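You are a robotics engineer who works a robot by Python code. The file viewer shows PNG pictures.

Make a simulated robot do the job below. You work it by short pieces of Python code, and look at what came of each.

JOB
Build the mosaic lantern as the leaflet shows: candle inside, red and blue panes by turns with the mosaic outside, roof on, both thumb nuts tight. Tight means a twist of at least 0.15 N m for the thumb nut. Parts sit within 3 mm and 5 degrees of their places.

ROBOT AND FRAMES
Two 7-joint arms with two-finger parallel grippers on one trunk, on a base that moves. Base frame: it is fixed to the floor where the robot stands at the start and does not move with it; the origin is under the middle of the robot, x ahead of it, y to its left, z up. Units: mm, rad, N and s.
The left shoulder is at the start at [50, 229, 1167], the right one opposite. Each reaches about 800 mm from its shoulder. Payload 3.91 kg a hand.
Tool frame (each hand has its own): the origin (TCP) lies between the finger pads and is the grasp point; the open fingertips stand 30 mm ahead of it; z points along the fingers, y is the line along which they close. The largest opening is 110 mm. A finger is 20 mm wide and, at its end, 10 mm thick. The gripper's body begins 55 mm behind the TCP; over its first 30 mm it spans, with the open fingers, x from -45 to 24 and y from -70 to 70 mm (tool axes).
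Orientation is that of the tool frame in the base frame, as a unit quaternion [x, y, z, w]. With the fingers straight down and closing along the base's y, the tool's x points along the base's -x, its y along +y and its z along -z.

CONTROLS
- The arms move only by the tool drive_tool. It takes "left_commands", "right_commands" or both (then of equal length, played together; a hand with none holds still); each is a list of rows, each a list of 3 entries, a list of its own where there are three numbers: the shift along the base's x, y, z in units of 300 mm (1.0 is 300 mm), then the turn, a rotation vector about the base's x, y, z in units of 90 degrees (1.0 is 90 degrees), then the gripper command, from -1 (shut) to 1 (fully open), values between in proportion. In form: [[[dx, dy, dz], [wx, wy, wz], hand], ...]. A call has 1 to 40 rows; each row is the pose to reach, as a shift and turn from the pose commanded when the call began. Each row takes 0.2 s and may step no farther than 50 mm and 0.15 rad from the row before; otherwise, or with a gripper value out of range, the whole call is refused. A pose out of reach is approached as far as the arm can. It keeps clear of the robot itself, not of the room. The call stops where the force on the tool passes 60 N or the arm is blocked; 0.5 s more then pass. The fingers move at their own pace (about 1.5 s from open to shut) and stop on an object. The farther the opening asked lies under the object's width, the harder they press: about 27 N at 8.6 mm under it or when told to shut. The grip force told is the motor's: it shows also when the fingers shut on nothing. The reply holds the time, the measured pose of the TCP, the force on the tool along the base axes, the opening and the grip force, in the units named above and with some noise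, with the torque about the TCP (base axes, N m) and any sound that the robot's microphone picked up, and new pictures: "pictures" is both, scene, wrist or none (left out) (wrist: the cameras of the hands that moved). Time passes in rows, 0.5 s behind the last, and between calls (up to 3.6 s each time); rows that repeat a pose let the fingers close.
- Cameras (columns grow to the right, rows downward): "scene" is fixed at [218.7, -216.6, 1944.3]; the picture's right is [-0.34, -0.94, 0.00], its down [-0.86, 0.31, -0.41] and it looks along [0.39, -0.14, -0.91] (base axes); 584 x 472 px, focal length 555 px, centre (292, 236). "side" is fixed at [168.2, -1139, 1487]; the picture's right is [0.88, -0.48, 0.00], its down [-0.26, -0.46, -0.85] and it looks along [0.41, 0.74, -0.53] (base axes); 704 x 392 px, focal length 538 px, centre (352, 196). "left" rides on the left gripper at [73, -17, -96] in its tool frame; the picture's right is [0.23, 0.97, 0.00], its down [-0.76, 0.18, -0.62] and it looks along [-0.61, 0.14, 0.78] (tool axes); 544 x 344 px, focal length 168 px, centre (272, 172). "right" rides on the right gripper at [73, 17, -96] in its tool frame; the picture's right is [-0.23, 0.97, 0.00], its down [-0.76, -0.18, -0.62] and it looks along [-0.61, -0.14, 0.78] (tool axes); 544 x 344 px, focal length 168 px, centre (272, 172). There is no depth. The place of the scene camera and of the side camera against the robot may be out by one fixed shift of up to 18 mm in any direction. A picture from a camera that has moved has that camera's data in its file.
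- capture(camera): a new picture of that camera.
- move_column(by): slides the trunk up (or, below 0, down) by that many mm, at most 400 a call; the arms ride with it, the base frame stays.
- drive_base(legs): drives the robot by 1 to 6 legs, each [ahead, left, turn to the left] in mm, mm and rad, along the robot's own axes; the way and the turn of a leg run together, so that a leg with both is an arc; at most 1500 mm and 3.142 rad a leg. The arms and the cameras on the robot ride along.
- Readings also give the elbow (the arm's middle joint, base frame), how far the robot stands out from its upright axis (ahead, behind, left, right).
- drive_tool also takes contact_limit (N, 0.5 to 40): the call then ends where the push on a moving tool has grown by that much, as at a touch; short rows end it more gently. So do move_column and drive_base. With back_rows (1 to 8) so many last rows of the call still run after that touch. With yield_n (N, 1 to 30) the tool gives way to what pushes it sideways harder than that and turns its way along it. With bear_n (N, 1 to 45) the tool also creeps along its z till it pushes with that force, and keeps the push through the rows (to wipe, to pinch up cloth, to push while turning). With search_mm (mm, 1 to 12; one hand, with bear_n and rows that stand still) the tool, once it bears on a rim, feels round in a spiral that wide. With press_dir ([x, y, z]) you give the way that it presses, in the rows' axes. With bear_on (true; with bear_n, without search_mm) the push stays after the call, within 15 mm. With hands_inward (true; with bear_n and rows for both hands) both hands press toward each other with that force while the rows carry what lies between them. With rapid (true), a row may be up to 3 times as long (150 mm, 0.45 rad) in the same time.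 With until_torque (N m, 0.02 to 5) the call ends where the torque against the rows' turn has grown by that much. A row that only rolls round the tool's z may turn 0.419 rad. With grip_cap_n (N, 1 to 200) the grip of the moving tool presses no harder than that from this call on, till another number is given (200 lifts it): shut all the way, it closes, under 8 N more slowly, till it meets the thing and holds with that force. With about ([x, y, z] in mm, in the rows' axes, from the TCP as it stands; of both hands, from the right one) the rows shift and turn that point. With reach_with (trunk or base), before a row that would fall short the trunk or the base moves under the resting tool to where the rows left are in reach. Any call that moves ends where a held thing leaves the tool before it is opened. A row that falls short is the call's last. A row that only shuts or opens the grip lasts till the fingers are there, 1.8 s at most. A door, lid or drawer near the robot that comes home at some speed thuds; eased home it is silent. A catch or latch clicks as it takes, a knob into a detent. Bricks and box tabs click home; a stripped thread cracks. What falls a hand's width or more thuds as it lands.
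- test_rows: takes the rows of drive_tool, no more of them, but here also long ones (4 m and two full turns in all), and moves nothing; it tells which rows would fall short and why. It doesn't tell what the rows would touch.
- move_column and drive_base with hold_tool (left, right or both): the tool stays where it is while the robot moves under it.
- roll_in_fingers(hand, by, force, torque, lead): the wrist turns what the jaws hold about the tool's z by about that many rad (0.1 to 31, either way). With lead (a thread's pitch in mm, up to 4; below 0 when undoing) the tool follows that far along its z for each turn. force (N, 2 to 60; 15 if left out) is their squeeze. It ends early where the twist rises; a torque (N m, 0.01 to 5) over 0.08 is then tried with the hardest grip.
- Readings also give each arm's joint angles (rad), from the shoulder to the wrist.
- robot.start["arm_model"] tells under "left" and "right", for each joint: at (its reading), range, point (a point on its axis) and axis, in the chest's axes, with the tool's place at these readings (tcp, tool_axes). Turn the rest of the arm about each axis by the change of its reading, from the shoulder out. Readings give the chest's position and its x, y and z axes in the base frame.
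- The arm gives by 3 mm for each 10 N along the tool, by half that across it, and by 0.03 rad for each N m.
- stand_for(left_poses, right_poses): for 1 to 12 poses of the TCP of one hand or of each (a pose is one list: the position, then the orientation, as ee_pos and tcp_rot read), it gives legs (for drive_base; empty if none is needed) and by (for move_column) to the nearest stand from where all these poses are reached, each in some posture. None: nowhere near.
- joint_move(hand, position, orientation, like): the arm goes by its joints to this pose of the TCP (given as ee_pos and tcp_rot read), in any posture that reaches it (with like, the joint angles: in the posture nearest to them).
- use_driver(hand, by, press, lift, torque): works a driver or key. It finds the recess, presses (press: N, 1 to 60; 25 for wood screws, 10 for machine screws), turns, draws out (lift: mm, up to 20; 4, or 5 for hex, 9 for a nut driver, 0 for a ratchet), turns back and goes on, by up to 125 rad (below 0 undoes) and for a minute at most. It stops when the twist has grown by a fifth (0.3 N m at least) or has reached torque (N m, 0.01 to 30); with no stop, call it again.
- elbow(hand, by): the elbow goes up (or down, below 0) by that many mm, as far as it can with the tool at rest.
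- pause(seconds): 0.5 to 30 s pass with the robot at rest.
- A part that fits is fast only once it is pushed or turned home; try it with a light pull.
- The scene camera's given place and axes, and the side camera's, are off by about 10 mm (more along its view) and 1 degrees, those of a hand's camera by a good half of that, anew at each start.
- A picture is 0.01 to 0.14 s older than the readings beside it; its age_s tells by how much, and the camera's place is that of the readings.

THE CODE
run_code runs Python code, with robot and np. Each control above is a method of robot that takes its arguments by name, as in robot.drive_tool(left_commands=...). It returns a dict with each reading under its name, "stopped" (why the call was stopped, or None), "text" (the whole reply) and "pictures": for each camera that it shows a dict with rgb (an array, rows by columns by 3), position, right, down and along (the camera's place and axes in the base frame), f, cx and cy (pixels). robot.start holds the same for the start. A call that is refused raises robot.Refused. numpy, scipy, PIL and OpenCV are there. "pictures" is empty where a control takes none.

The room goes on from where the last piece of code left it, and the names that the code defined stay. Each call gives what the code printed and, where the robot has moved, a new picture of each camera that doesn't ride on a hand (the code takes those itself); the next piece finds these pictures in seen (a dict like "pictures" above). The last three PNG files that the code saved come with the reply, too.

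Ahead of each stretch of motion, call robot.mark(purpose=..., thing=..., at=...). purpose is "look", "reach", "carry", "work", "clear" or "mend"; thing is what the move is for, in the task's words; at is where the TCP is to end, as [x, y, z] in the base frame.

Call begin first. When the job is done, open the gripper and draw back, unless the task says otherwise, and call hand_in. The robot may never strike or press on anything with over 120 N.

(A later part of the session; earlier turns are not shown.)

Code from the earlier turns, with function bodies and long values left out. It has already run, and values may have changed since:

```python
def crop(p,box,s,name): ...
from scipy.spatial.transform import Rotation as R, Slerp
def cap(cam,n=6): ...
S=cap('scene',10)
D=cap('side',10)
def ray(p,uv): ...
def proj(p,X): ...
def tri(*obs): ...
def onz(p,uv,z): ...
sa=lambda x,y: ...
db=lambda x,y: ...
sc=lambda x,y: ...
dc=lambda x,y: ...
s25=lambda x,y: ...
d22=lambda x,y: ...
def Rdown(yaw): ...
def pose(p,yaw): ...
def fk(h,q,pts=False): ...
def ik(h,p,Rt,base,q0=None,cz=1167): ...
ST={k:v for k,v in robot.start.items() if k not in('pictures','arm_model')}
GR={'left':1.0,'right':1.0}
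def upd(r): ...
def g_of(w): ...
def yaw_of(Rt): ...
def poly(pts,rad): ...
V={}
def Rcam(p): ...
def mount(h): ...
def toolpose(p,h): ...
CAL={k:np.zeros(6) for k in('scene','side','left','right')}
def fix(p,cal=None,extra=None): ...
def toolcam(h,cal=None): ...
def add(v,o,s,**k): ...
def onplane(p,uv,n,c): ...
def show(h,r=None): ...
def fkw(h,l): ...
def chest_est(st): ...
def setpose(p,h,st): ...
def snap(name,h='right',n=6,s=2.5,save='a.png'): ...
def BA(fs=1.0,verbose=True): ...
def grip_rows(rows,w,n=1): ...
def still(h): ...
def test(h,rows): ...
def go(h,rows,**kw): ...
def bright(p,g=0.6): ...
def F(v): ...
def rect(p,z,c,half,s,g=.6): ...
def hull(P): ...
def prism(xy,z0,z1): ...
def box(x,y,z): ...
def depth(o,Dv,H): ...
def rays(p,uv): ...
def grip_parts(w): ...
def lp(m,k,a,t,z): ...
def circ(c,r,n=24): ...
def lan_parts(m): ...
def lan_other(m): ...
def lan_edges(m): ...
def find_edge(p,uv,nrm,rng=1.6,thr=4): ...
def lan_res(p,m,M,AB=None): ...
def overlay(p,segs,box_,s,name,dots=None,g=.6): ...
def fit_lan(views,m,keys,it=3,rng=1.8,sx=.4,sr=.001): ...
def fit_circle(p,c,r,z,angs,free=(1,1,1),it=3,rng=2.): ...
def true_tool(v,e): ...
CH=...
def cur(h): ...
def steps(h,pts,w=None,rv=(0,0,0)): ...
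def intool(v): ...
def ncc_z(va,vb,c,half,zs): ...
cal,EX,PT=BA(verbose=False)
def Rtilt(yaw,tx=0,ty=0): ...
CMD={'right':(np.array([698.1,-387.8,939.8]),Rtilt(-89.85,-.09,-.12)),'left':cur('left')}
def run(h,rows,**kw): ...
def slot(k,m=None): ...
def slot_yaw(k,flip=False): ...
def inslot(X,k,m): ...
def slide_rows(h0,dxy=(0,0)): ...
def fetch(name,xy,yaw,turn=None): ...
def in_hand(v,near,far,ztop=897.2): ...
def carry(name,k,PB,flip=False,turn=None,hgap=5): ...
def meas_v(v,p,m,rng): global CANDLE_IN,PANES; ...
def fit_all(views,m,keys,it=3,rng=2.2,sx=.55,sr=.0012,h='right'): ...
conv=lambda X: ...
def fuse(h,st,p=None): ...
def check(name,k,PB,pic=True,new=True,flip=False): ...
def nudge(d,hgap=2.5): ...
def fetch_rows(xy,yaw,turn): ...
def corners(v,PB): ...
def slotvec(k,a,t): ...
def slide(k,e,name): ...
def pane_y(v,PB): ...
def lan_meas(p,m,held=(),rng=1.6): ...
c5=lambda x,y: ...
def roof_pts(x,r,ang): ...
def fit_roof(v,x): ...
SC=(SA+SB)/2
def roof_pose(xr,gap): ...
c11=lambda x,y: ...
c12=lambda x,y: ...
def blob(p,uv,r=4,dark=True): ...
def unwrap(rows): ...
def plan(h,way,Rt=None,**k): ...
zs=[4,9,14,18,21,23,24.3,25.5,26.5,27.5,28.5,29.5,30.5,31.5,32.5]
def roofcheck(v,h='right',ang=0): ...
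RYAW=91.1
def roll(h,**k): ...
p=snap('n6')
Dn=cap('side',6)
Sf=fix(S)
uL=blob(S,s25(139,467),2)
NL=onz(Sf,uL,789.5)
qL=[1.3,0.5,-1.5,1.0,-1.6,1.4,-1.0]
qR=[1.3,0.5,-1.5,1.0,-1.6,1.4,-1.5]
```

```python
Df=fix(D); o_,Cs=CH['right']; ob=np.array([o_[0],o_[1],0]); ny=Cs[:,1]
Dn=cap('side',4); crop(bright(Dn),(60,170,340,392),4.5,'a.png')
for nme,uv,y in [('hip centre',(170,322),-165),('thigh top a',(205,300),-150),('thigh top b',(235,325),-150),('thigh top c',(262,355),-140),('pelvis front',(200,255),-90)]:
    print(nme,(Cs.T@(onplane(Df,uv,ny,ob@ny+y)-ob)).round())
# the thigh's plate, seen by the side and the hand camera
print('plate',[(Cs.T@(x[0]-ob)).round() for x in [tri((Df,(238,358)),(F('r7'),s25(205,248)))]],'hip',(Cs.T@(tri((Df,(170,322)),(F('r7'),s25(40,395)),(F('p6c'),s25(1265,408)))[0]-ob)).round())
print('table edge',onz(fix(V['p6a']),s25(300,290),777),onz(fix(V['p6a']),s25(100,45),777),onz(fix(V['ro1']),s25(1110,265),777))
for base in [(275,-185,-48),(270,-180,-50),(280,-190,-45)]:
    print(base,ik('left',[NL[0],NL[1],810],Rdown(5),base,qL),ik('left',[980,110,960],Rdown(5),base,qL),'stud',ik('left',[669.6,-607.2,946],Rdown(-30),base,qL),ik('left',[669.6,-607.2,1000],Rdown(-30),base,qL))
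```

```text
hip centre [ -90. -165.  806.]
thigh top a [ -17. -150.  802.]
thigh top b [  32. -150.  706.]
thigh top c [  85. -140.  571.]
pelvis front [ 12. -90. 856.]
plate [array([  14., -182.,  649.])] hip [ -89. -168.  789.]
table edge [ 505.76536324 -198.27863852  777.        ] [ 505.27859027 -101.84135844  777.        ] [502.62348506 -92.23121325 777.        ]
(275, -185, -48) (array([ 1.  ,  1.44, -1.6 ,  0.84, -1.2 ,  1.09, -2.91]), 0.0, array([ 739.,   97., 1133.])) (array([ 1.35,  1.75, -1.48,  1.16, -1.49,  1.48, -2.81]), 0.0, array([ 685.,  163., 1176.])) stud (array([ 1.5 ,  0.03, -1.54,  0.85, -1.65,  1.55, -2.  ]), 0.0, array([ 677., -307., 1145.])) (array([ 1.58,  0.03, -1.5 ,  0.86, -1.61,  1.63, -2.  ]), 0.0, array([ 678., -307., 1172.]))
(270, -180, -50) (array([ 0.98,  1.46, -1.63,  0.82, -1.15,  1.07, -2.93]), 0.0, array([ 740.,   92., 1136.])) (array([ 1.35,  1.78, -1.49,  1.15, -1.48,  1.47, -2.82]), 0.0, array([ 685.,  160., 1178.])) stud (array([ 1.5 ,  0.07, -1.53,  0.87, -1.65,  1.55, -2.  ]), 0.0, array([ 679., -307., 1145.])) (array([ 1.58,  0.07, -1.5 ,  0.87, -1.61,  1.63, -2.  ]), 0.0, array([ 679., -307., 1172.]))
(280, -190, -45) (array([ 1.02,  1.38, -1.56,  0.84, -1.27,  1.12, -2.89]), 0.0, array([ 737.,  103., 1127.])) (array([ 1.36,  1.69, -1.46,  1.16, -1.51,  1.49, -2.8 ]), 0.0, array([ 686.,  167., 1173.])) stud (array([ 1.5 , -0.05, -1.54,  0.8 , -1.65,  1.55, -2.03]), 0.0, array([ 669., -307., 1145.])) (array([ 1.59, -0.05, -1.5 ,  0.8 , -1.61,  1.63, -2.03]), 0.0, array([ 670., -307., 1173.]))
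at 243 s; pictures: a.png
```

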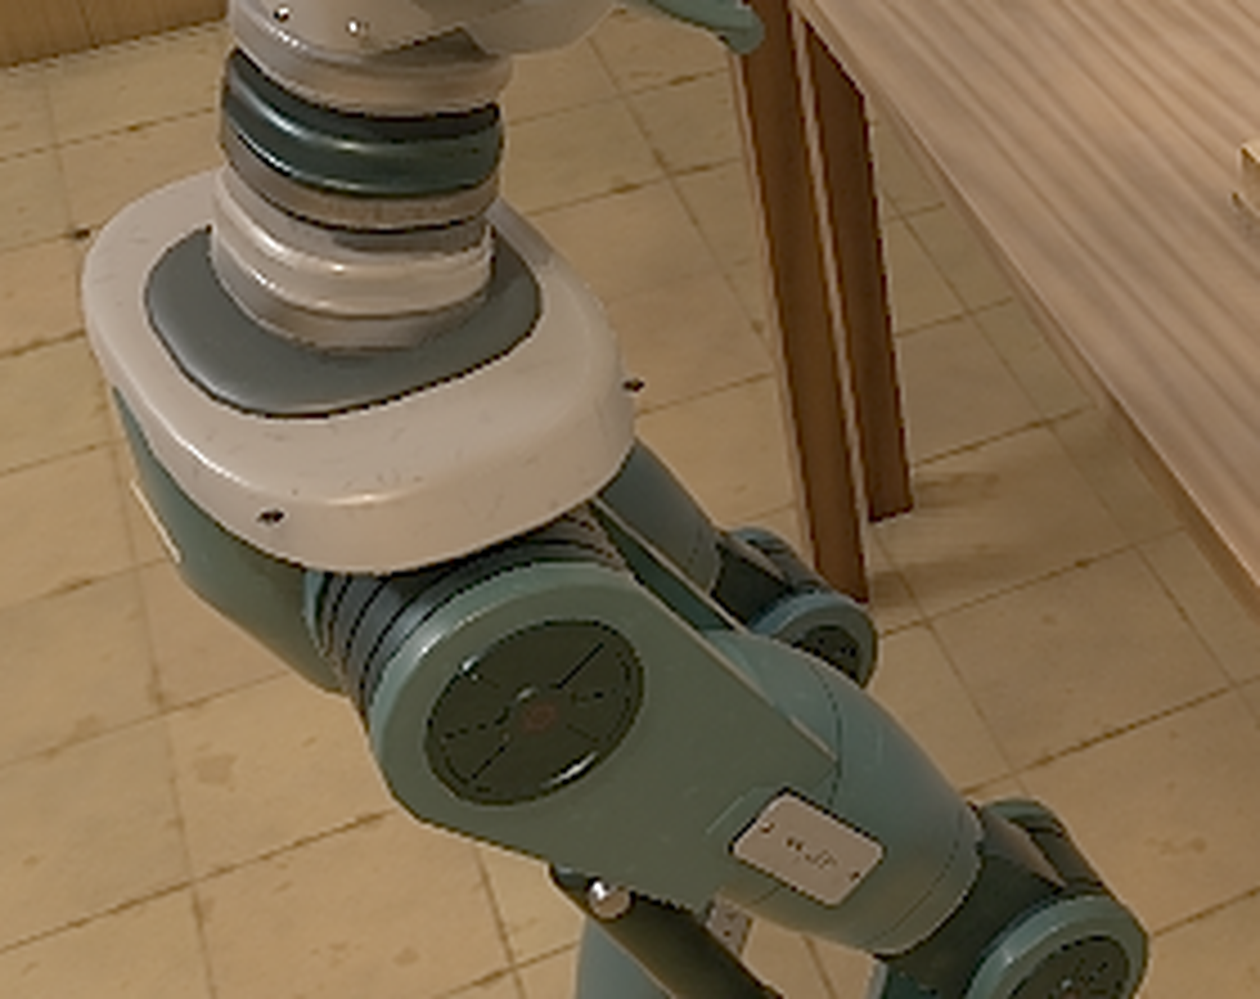

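```python
p0,R0_=CMD['right']
robot.mark(purpose='clear',thing='first thumb nut',at=[560,-740,1020])
go('right',plan('right',[[p0[0],p0[1],1020],[560,-740,1020]],R0_,rad=45,acc=7,v=34))
snap('c1',save='a.png'); Dn=cap('side',8); crop(bright(Dn),(490,275,560,335),14,'b.png')
robot.mark(purpose='reach',thing='second thumb nut',at=[NL[0],NL[1],810])
r=upd(robot.drive_base(legs=[[28,26,-0.952]])); print(r['text'])
```

```text
err [-0.68  0.99 -0.65] [ 0.08 -0.08  0.03]
right t 245.6 pos [ 559.3 -739.  1019.4] ee [559.6, -739.3, 1019.8] yaw 137.06 tilt [-0.03 -0.39] F [0.7, 0.3, -0.4] T [0.01, 0.0, 0.0] w 34.4 gf 0.2 q [0.55, 2.347, -1.068, 1.967, -1.045, 1.058, 0.597] chest [261.6, -216.2, 1168.2] stopped None
t: 252.7
left_ee_pos: [757.7, -114.1, 1060.0]
left_tcp_rot: [-0.141, 0.99, -0.001, -0.002]
left_wrist_force: [0.5, -0.5, 1.1]
left_wrist_torque: [0.0, 0.0, -0.01]
left_width: 110.2
left_grip_force: 0.1
left_joint angles: [2.049, 1.538, -1.747, 2.236, -1.365, 1.798, -1.461]
left_elbow: [689.7, 170.2, 1180.2]
right_ee_pos: [87.7, -766.9, 1017.7]
right_tcp_rot: [-0.693, 0.721, 0.001, -0.004]
right_wrist_force: [-0.8, 0.6, -0.4]
right_wrist_torque: [-0.01, 0.01, -0.02]
right_width: 34.4
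right_grip_force: 0.0
right_joint angles: [0.548, 2.346, -1.066, 1.963, -1.045, 1.058, 0.597]
right_elbow: [-31.5, -529.7, 1348.4]
trunk travel left (down, up): [-388.0, 115.0]
robot x, y, heading: [291.9, -202.1, -0.68]
stands out: [374.0, 295.0, 601.0, 663.0]
chest position: [290.2, -198.8, 1167.4]
chest axes: [[0.7795, -0.6263, 0.0], [0.6263, 0.7795, 0.0], [0.0, 0.0, 1.0]]
stops so far: 1
stopped in leg 1: the robot was blocked (the scanner: something stands in the base's way); the commanded pose is now the measured one
at 253 s; pictures: scene, side, a.png, b.png
```

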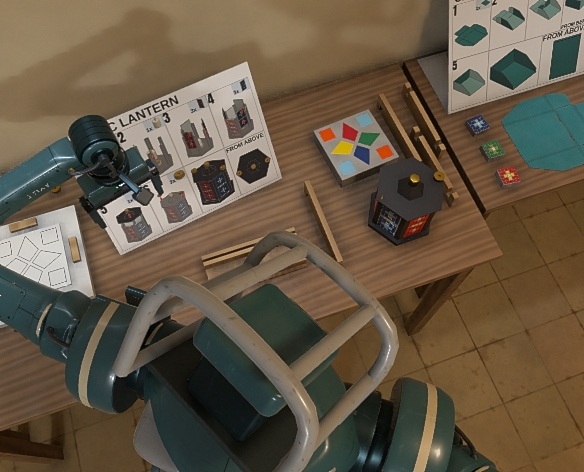

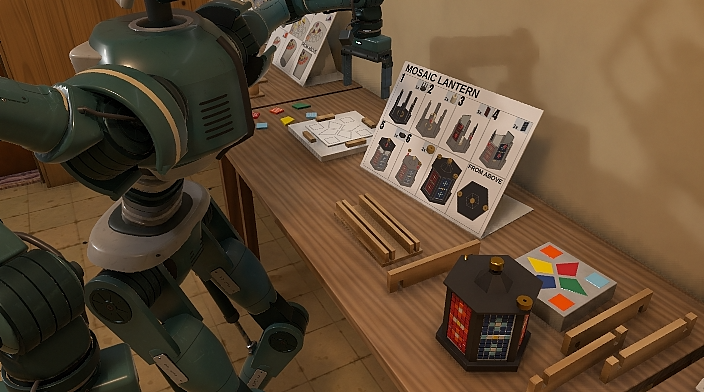

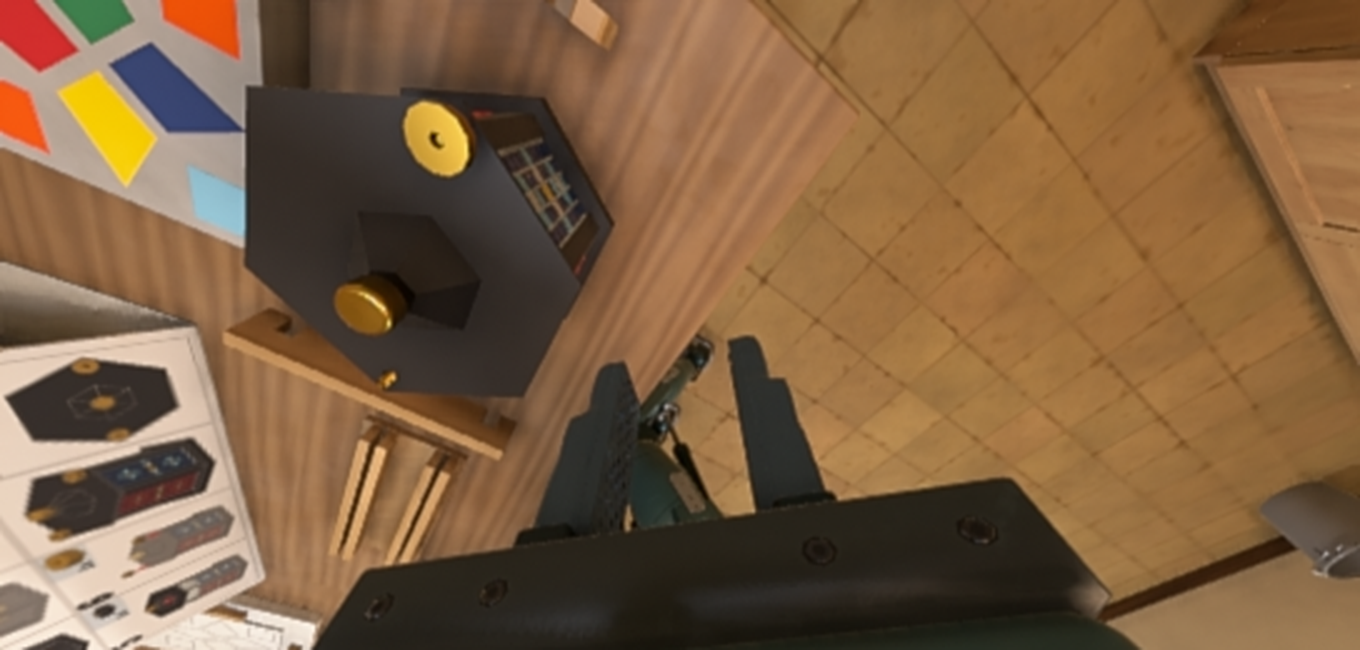

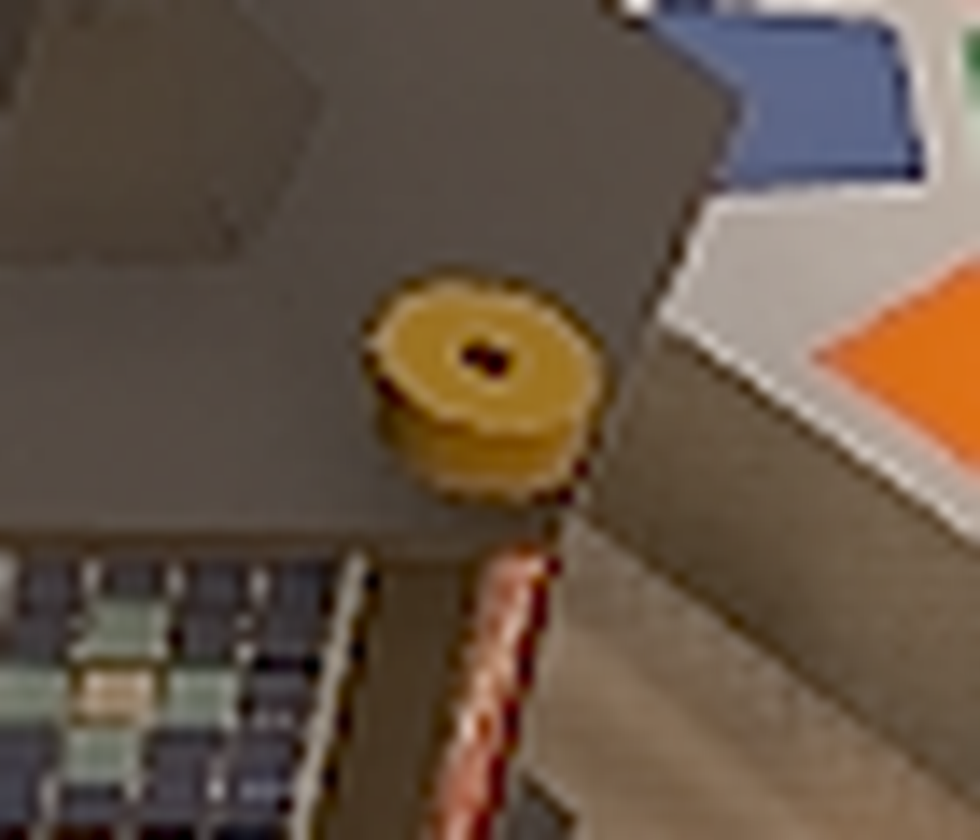

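```python
CH1=dict(CH)
Cs=np.array(ST['chest axes']).T; Cs=R.from_matrix(Cs).as_matrix()
os_=[]
for h in('left','right'):
    a=Cs@fk(h,ST[h+'_joint angles'])[0]; os_+=[np.array(ST[h+'_ee_pos'])-a,toolpose(robot.capture(camera=h)['pictures'][h],h)[0]-a]
print(np.round(os_,1),CH1['left'][0],CH1['right'][0])
o2=np.mean(os_+[ST['chest position']],0); CH={'left':(o2,Cs),'right':(o2,Cs)}
CMD['left']=cur('left'); CMD['right']=cur('right'); show('left')
base2=(o2[0],o2[1],np.degrees(np.arctan2(Cs[1,0],Cs[0,0])))
print(ik('left',[NL[0],NL[1],808],Rdown(15),base2,qL),ik('left',[669.6,-607.2,943],Rdown(15),base2,qL))
print('first nut top',tri((fix(V['c1']),s25(436,139)),(fix(V['n6']),c11(468,630))))
def longrow(h,p,Rt): p0,R0_=CMD[h]; return [((np.array(p)-p0)/300).tolist(),((Rt*R0_.inv()).as_rotvec()/(np.pi/2)).tolist(),GR[h]]
print(test('left',[longrow('left',p,Rdown(15)) for p in ([800,110,1040],[980,130,950],[NL[0],NL[1],860],[NL[0],NL[1],805],[NL[0],NL[1],860],[980,130,950],[780,100,1000],[670,-607,1000],[670,-607,942])]))
rows=plan('left',[[790,125,1040],[985,128,945],[NL[0],NL[1],880],[NL[0],NL[1],850]],Rdown(15),w=40,rad=[110,60,20],acc=7,v=36)
print(len(rows),test('left',rows))
p=snap('l1','left')
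```

```text
[[ 290.6 -201.2 1168.1]
 [ 290.  -199.  1167.6]
 [ 291.  -199.1 1165.8]
 [ 291.3 -199.1 1166.7]] [ 262.85776431 -215.60603564 1168.10711545] [ 261.70004387 -215.70427743 1167.57843253]
left t 252.7 pos [ 757.7 -113.1 1059.4] ee [757.7, -114.1, 1060.0] yaw 16.22 tilt [-0.22 -0.06] F [0.5, -0.5, 1.1] T [0.0, 0.0, -0.01] w 110.2 gf 0.1 q [2.049, 1.538, -1.747, 2.236, -1.365, 1.798, -1.461] chest [290.2, -198.8, 1167.4] stopped stopped in leg 1: the robot was blocked (the scanner: something stands in the base's way); the commanded pose is now the measured one
(array([ 1.06,  1.26, -1.5 ,  0.82, -1.39,  1.17, -2.69]), 0.0, array([ 732.,  110., 1113.])) (array([ 1.49, -0.23, -1.54,  0.66, -1.65,  1.54, -1.31]), 0.0, array([ 649., -308., 1144.]))
first nut top (array([ 672. , -741.1,  925.4]), [0.3, 0.3])
True
20 True
at 253 s; pictures: scene, side, a.png
```

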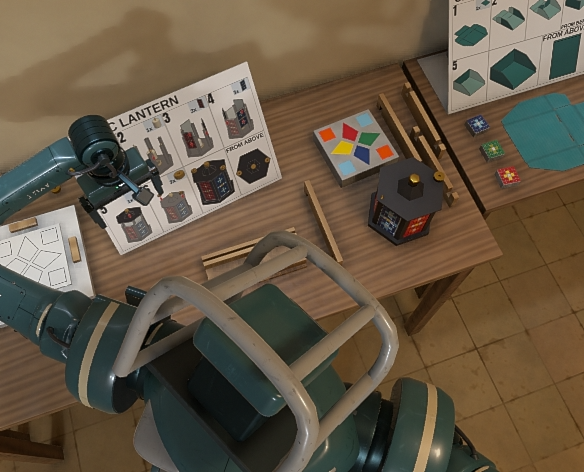

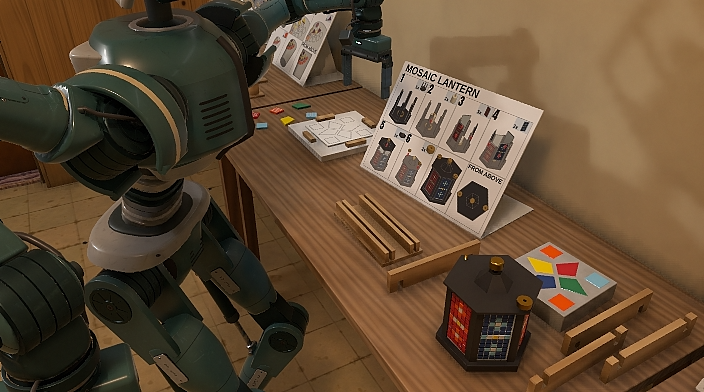

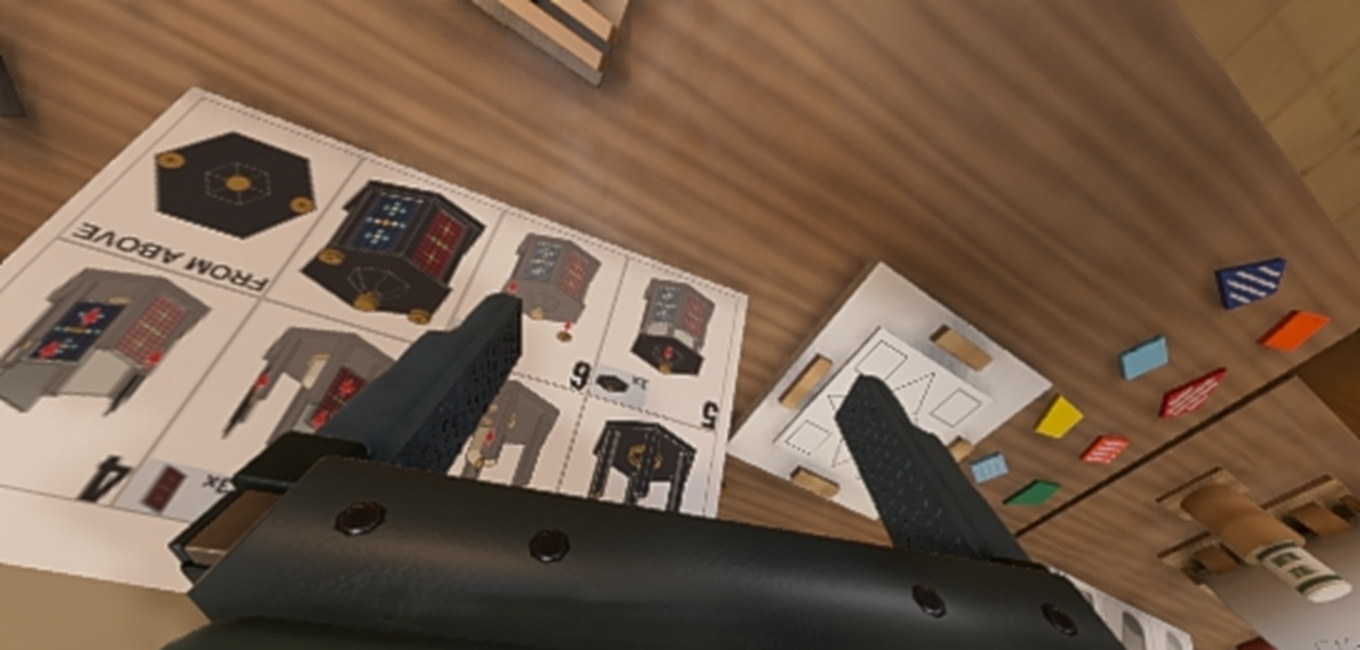

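```python
go('left',rows)
p=snap('l2','left'); crop(bright(p),(230,90,330,190),10,'b.png')
Sn=cap('scene',4); crop(bright(Sn),(0,90,130,240),6,'c.png')
```

```text
err [ 0.44  1.25 -0.54] [-0.16 -0.    0.18]
left t 257.2 pos [1008.4   77.7  849.5] ee [1009.2, 76.8, 849.5] yaw 15.18 tilt [ 0.   -0.16] F [-0.4, -0.8, -0.7] T [0.0, -0.02, -0.01] w 39.3 gf 0.0 q [1.258, 1.332, -1.646, 0.913, -1.389, 1.227, -2.648] chest [290.2, -198.8, 1167.3] stopped None
['stops so far: 1']
at 257 s; pictures: scene, side, a.png, b.png, c.png
```

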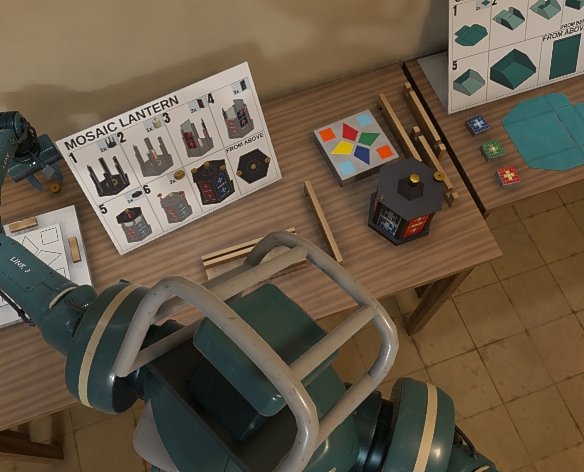

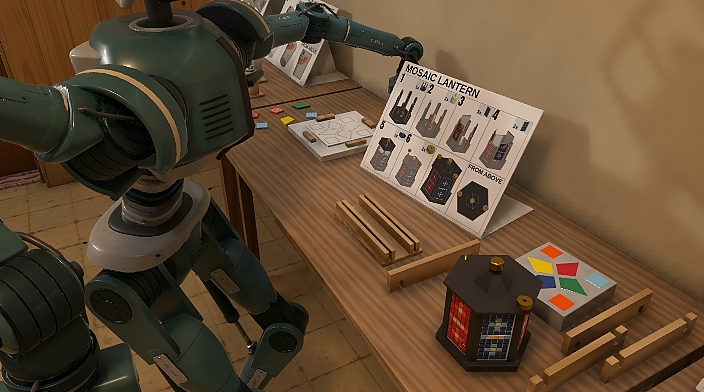

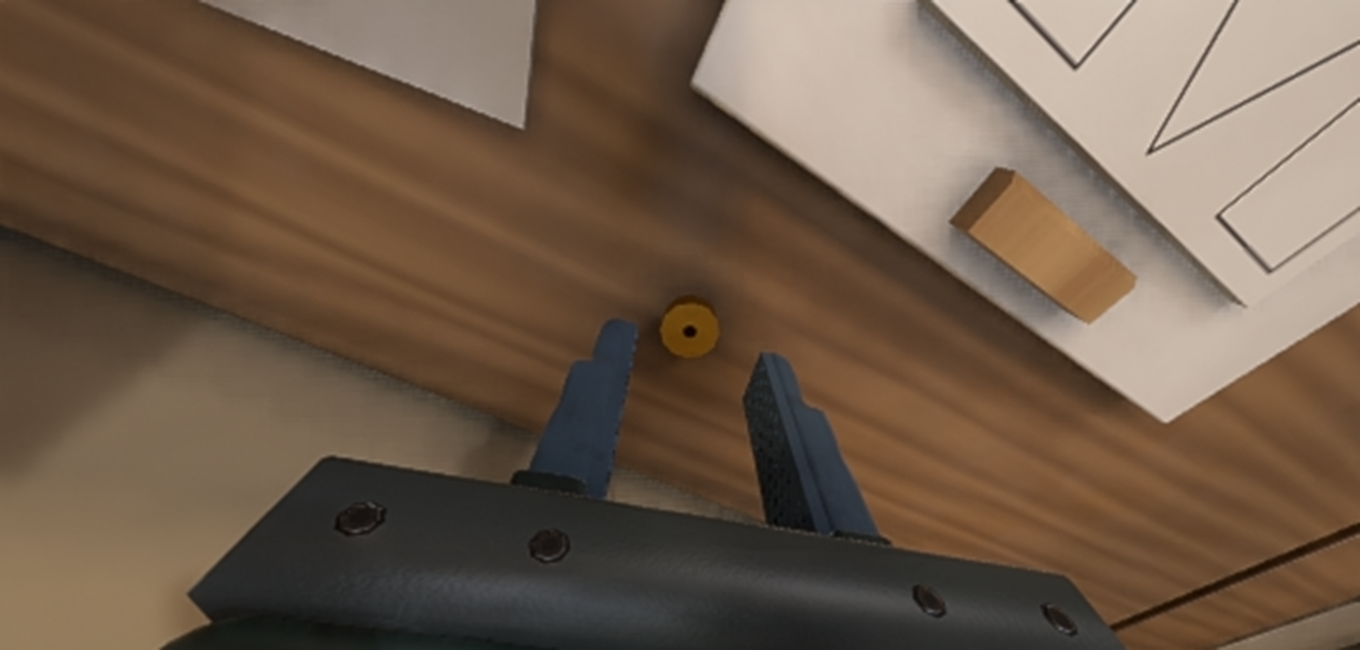

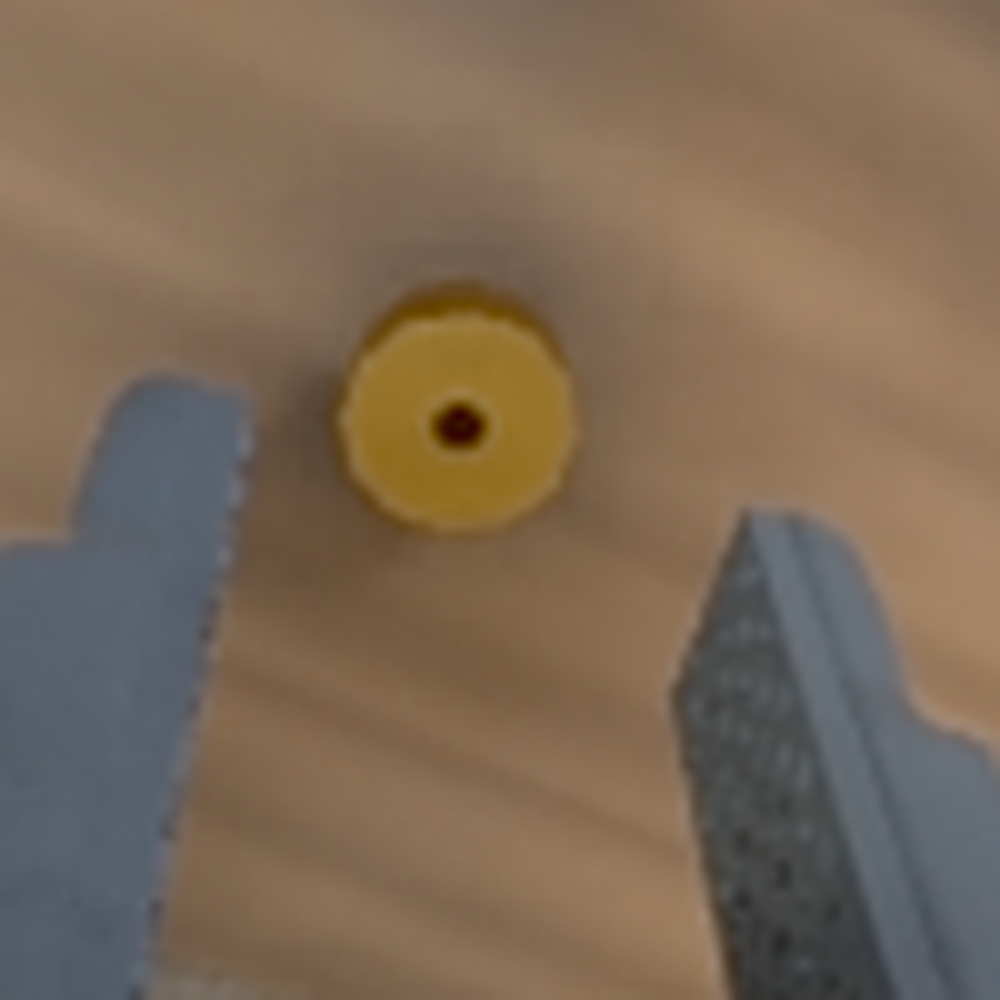

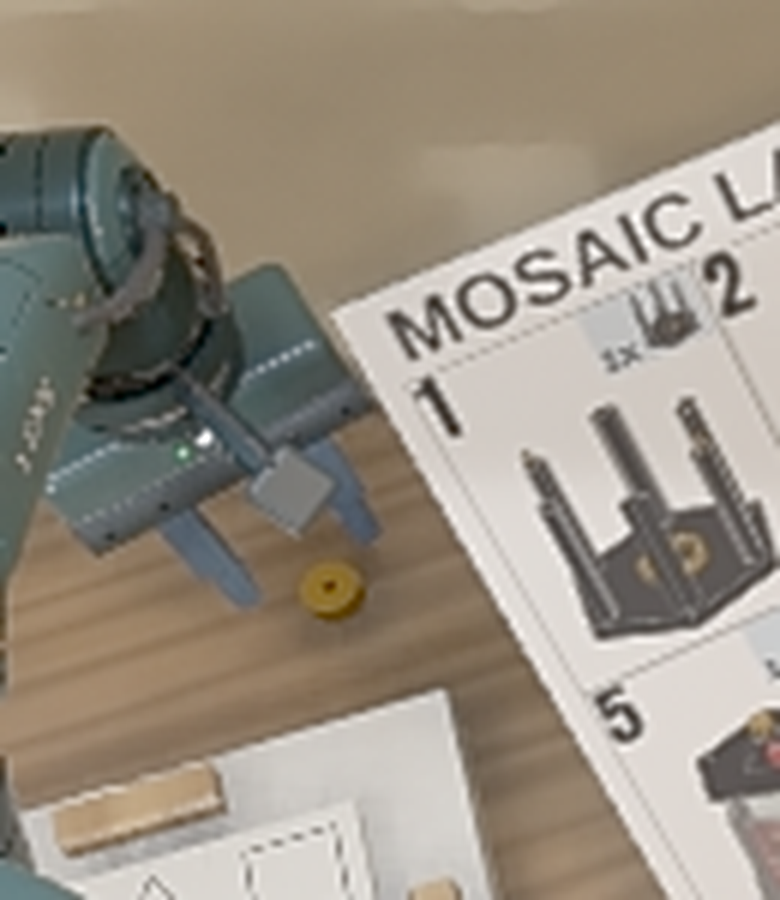

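```python
import inspect
show('left'); print(CMD['left'])
crop(V['l2'],(230,90,330,190),8,'a.png')
```

```text
left t 257.2 pos [1008.4   77.7  849.5] ee [1009.2, 76.8, 849.5] yaw 15.18 tilt [ 0.   -0.16] F [-0.4, -0.8, -0.7] T [0.0, -0.02, -0.01] w 39.3 gf 0.0 q [1.258, 1.332, -1.646, 0.913, -1.389, 1.227, -2.648] chest [290.2, -198.8, 1167.3] stopped None
(array([1007.99965381,   76.59954035,  849.91891871]), Rotation.from_matrix(array([[-9.65805203e-01, -2.59268800e-01,  7.16722631e-06],
                            [-2.59268782e-01,  9.65805122e-01, -4.06902506e-04],
                            [ 9.85749805e-05, -3.94846795e-04, -9.99999917e-01]])))
at 257 s; pictures: a.png
```

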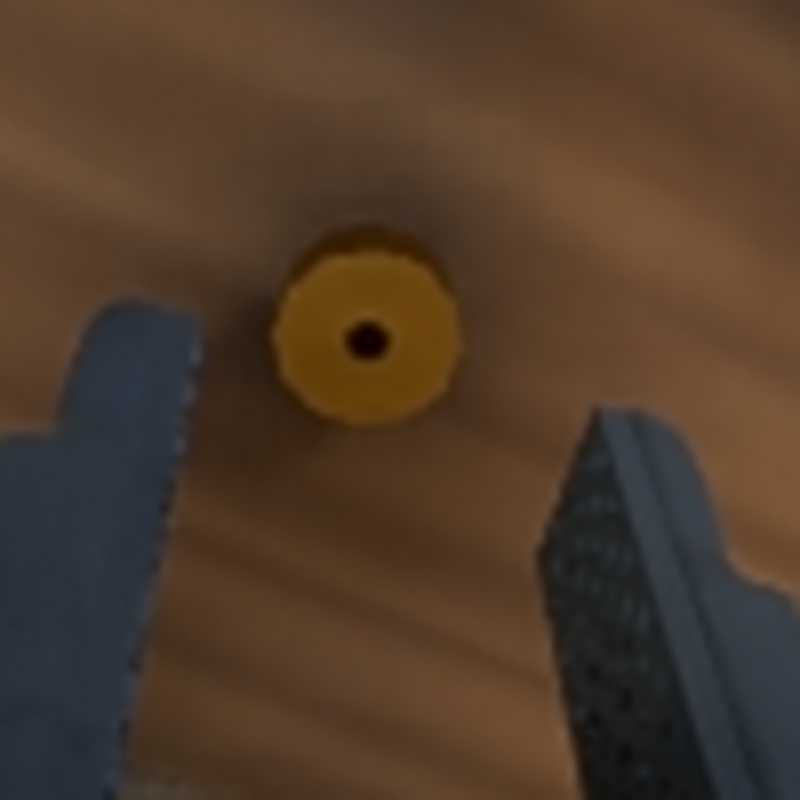

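```python
uv=blob(V['l2'],(230+368/8,90+341/8),r=4)
print(uv, onz(fix(V['l2']),uv,789.6), onz(V['l2'],uv,789.6))
t,Rt=cur('left')
pt=onplane(intool('l2'),uv,[0,0,1],t[2]-789.6); print(pt, t+Rt.apply(pt))
print(CAL)
print([k for k in V if V[k]['hand']=='left'])
crop(V['l2'],(0,0,544,344),2,'a.png')
```

```text
[275.9248503  132.74721557] [1010.74493668   77.57737207  789.6       ] [1005.60316607   80.52955073  789.6       ]
[-2.30544119 -0.54688983 59.85945804] [1010.7448822    77.57734016  789.60013636]
{'scene': array([ 1.05945965e+01, -2.00891840e+00, -1.53894692e+01, -2.59772317e-04,
        8.37458471e-03, -1.18833273e-02]), 'side': array([-3.99732563e+00, -4.38539037e+00, -8.88297365e+00, -1.11344578e-02,
       -6.92130359e-03,  4.50540875e-03]), 'left': array([-3.98485514e+00,  2.75557214e+00,  6.74476465e+00,  8.15937523e-03,
       -3.39291089e-03, -1.01315318e-02]), 'right': array([-4.49414923e-01, -1.63021583e+00, -3.47522346e+00, -6.55371049e-03,
        9.45758949e-04, -6.60021195e-03])}
['L0', 'L1', 'l1', 'l2']
at 257 s; pictures: a.png
```

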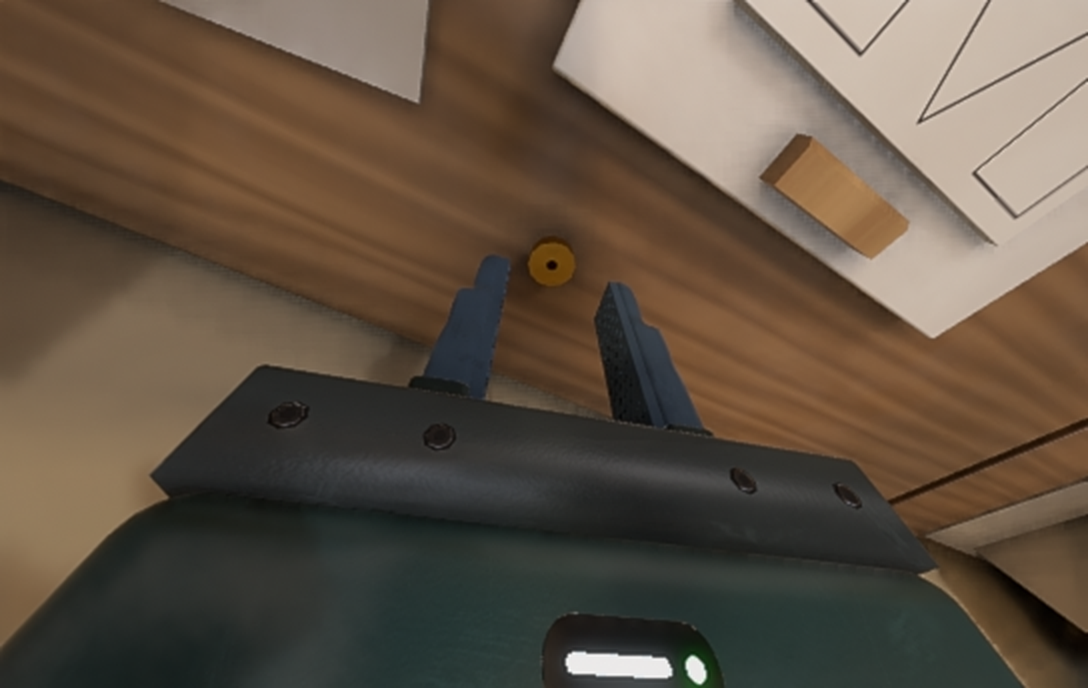

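```python
snap('rz','right',n=8,save=None); snap('l2b','left',n=8,save=None)
print(V['rz']['w'],V['l2b']['w'])
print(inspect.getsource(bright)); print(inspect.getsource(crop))
crop(bright(V['rz']),(192,110,362,230),6,'a.png'); crop(bright(V['l2b']),(192,110,362,230),6,'b.png')
crop(bright(V['rz']),(0,0,544,344),2,'c.png')
print([(k,round(V[k]['w'],1)) for k in V])
```

```text
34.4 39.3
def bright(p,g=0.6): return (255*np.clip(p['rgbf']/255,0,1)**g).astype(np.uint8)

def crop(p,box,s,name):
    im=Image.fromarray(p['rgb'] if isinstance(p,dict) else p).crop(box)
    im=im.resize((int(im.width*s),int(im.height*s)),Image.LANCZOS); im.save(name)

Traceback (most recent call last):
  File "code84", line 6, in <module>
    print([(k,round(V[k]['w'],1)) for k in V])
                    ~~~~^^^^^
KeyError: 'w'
at 257 s; pictures: a.png, b.png, c.png
```

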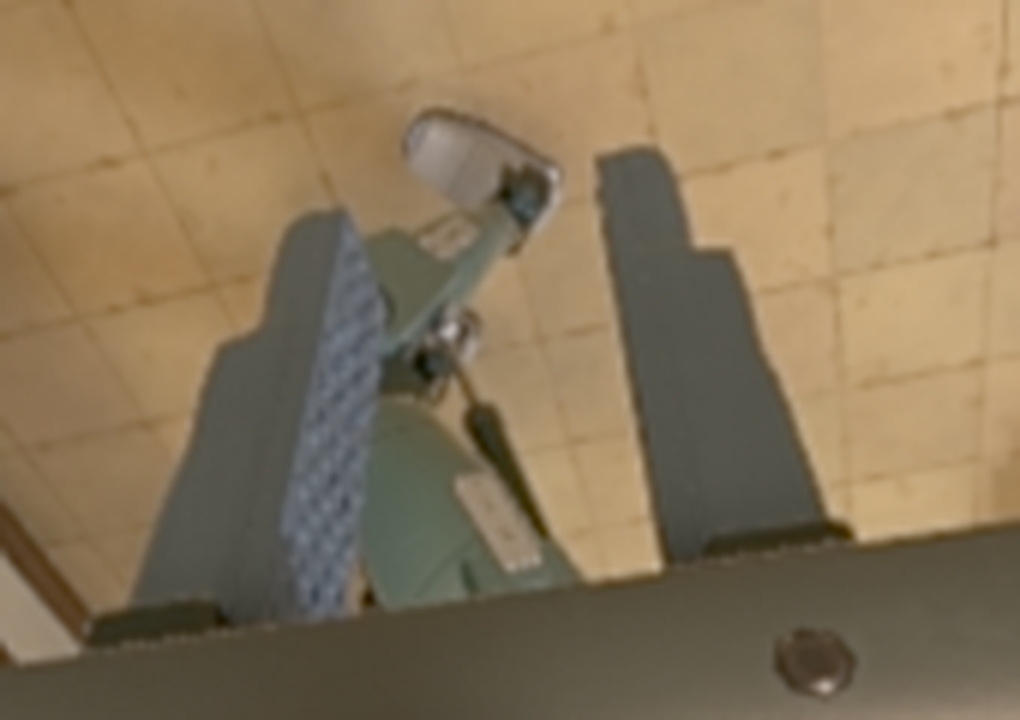

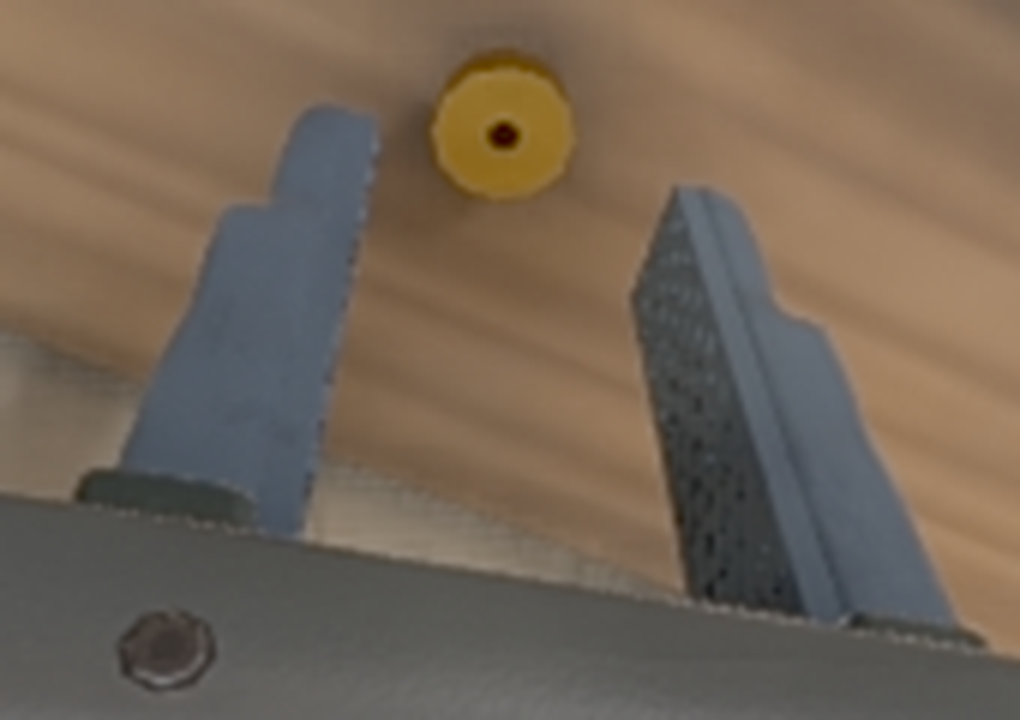

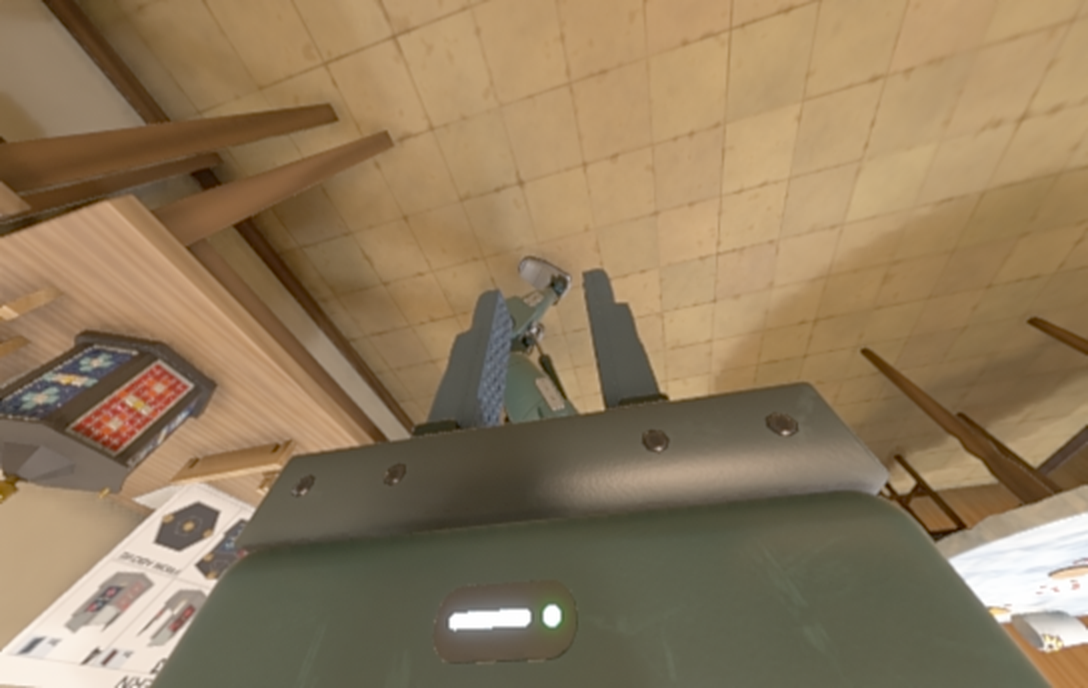

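```python
from scipy.optimize import least_squares
c6=lambda u,v:np.array([192+u/6,110+v/6])
def scr(v,uv,r): return blob(V[v],np.array(uv)/2,r=r)
obsR={'s1':[np.array((303,485))/2,np.array((782.5,424))/2],'s2':[np.array((394.5,474))/2,c6(815,662)],'tf':[c6(345,207),c6(597,157)],'tb':[c6(386,312),None],'st':[c6(220,345),c6(732,251)],'bc':[np.array((291,456))/2,np.array((808,382))/2]}
obsL={'s1':[np.array((288,414))/2,np.array((848,494))/2],'s2':[c6(166,650),np.array((743,480))/2],'tf':[c6(378,117),c6(677,185)],'tb':[None,c6(632,297)],'st':[c6(222,208),c6(822,325)],'bc':[np.array((262,365))/2,np.array((856,462))/2]}
ledR=blob(V['rz'],(276,308),r=7,dark=False); ledL=blob(V['l2b'],(349,334),r=8,dark=False); print(ledR,ledL)
keys=list(obsR); init={'s1':(22,55,-60),'s2':(22,30,-60),'tf':(10,0,30),'tb':(-10,0,30),'st':(10,15,10),'bc':(22,65,-55)}
mov={'tf','tb','st'}
def res(x,freeR):
    cl=x[:6]; cr=x[6:12]; out=[]
    cams={'L':toolcam('left',{'left':cl}),'R':toolcam('right',{'right':cr})}
    for i,k in enumerate(keys):
        P=x[12+3*i:15+3*i]
        for c,obs,w in(('L',obsL,39.3),('R',obsR,34.4)):
            for s,uv in zip((-1,1),obs[k]):
                if uv is None: continue
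                Q=P.copy(); Q[1]=s*(P[1]+(w/2 if k in mov else 0))
                out+=list((np.array(proj(cams[c],Q)).ravel()[:2]-uv)/(0.8 if k=='bc' else 0.4))
    P=x[-3:]
    out+=list((np.array(proj(cams['L'],P)).ravel()[:2]-ledL)/.4)+list((np.array(proj(cams['R'],P)).ravel()[:2]-ledR)/.4)
    out+=list((cr-CAL['right'])/np.r_[[.5]*3,[.002]*3]/freeR)
    out+=list((cl-CAL['left'])/np.r_[[3]*3,[.004]*3])
    return np.array(out)
x0=np.r_[CAL['left'],CAL['right'],np.concatenate([init[k] for k in keys]),[35,10,-95]].astype(float)
s=least_squares(res,x0,args=(1,)); print(s.cost,len(s.fun)); print(s.x[:6].round(4),CAL['left'].round(4)); print(s.x[6:12].round(4)); 
for i,k in enumerate(keys): print(k,s.x[12+3*i:15+3*i].round(2))
print(s.x[-3:], s.fun.round(1))
calL=s.x[:6].copy()
for c in (CAL['left'],calL):
    tc=toolcam('left',{'left':c}); print(onplane(tc,uv,[0,0,1],t[2]-789.7), 'tips', onplane(tc,c6(677,185),[0,0,1],30),onplane(tc,c6(632,297),[0,0,1],30),onplane(tc,c6(378,117),[0,0,1],30))
tc=toolcam('right'); print('R tips',onplane(tc,c6(345,207),[0,0,1],30),onplane(tc,c6(386,312),[0,0,1],30),onplane(tc,c6(597,157),[0,0,1],30))
```

```text
[275.99466999 307.95574138] [348.00327516 335.01426222]
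6.080985266905838 60
[-3.7080e+00  2.1112e+00  5.9350e+00  4.1000e-03 -3.6000e-03 -5.3000e-03] [-3.9849e+00  2.7556e+00  6.7448e+00  8.2000e-03 -3.4000e-03 -1.0100e-02]
[-5.2110e-01 -1.5978e+00 -3.4412e+00 -5.7000e-03  7.0000e-04 -6.6000e-03]
s1 [ 23.23  45.82 -62.37]
s2 [ 23.14  25.11 -62.46]
tf [10.24  0.93 29.75]
tb [-4.41 -1.39 23.07]
st [ 9.17 14.71  2.44]
bc [ 23.39  53.92 -54.63]
[ 24.57472235   6.44155508 -86.37087979] [-0.1 -0.2 -0.1  0.4  0.  -0.1 -0.2 -0.  -0.1 -0.2  0.3  0.1  0.5 -0.1
 -0.   0.2 -0.7  0.4  0.2 -0.2  0.1  0.1 -0.7 -0.2 -0.1 -0.2 -0.1  0.2
  1.3 -0.6 -0.4  1.5 -0.3 -0.   0.9 -0.8 -0.5  0.3 -0.1 -0.7 -0.3 -0.
 -0.5  0.3  0.  -0.1 -0.   0.2 -0.1  0.1  0.1  0.4 -0.1 -0.   0.1 -0.2
 -0.3 -1.  -0.1  1.2]
[-2.26065757 -0.55929061 59.75945804] tips [ 9.81060883 20.17709166 30.        ] [-8.84362085 20.16025512 30.        ] [  9.83813501 -20.66267791  30.        ]
[-2.03523056 -0.15676098 59.75945804] tips [10.03095552 20.63446966 30.        ] [-8.74778973 20.5642949  30.        ] [ 10.28939731 -20.39273958  30.        ]
R tips [ 10.03834761 -18.1687301   30.        ] [ -9.11992145 -17.58405284  30.        ] [ 9.87166103 18.43867646 30.        ]
at 257 s; pictures: none, as the robot has not moved
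```

```python
CAL['left']=calL
t,Rt=cur('left'); NL2=onz(fix(V['l2b']),blob(V['l2b'],uv),789.7); print(NL2)
p0=CMD['left'][0]; d=NL2[:2]-(0.5*p0[:2]+0.5*t[:2]); print(d)
robot.mark(purpose='reach',thing='second thumb nut',at=[float(NL2[0]),float(NL2[1]),810.5])
dz=810.6-p0[2]
zs=np.r_[np.linspace(0,dz+3.6,8)[1:],dz+1.8,dz+.6,dz]
pts=[[d[0]*min(1,(i+1)/4),d[1]*min(1,(i+1)/4),z] for i,z in enumerate(zs)]
r=go('left',steps('left',pts),contact_limit=3)
snap('l3','left',save=None); crop(bright(V['l3']),(212,110,342,210),8,'a.png')
```

```text
[1010.37736229   77.8778888   789.7       ]
[2.1907349  0.74615528]
  err [0.44 0.11 1.57] [-0.19 -0.06  0.13]
left t 259.4 pos [1010.6   77.5  812.2] ee [1010.5, 77.5, 813.7] yaw 15.16 tilt [ 0.06 -0.21] F [-0.1, -0.3, 0.1] T [-0.05, 0.0, 0.01] w 39.3 gf 0.0 q [1.21, 1.253, -1.735, 0.801, -1.279, 1.131, -2.709] chest [290.2, -198.8, 1167.7] stopped None
['stops so far: 1']
at 259 s; pictures: scene, side, a.png
```

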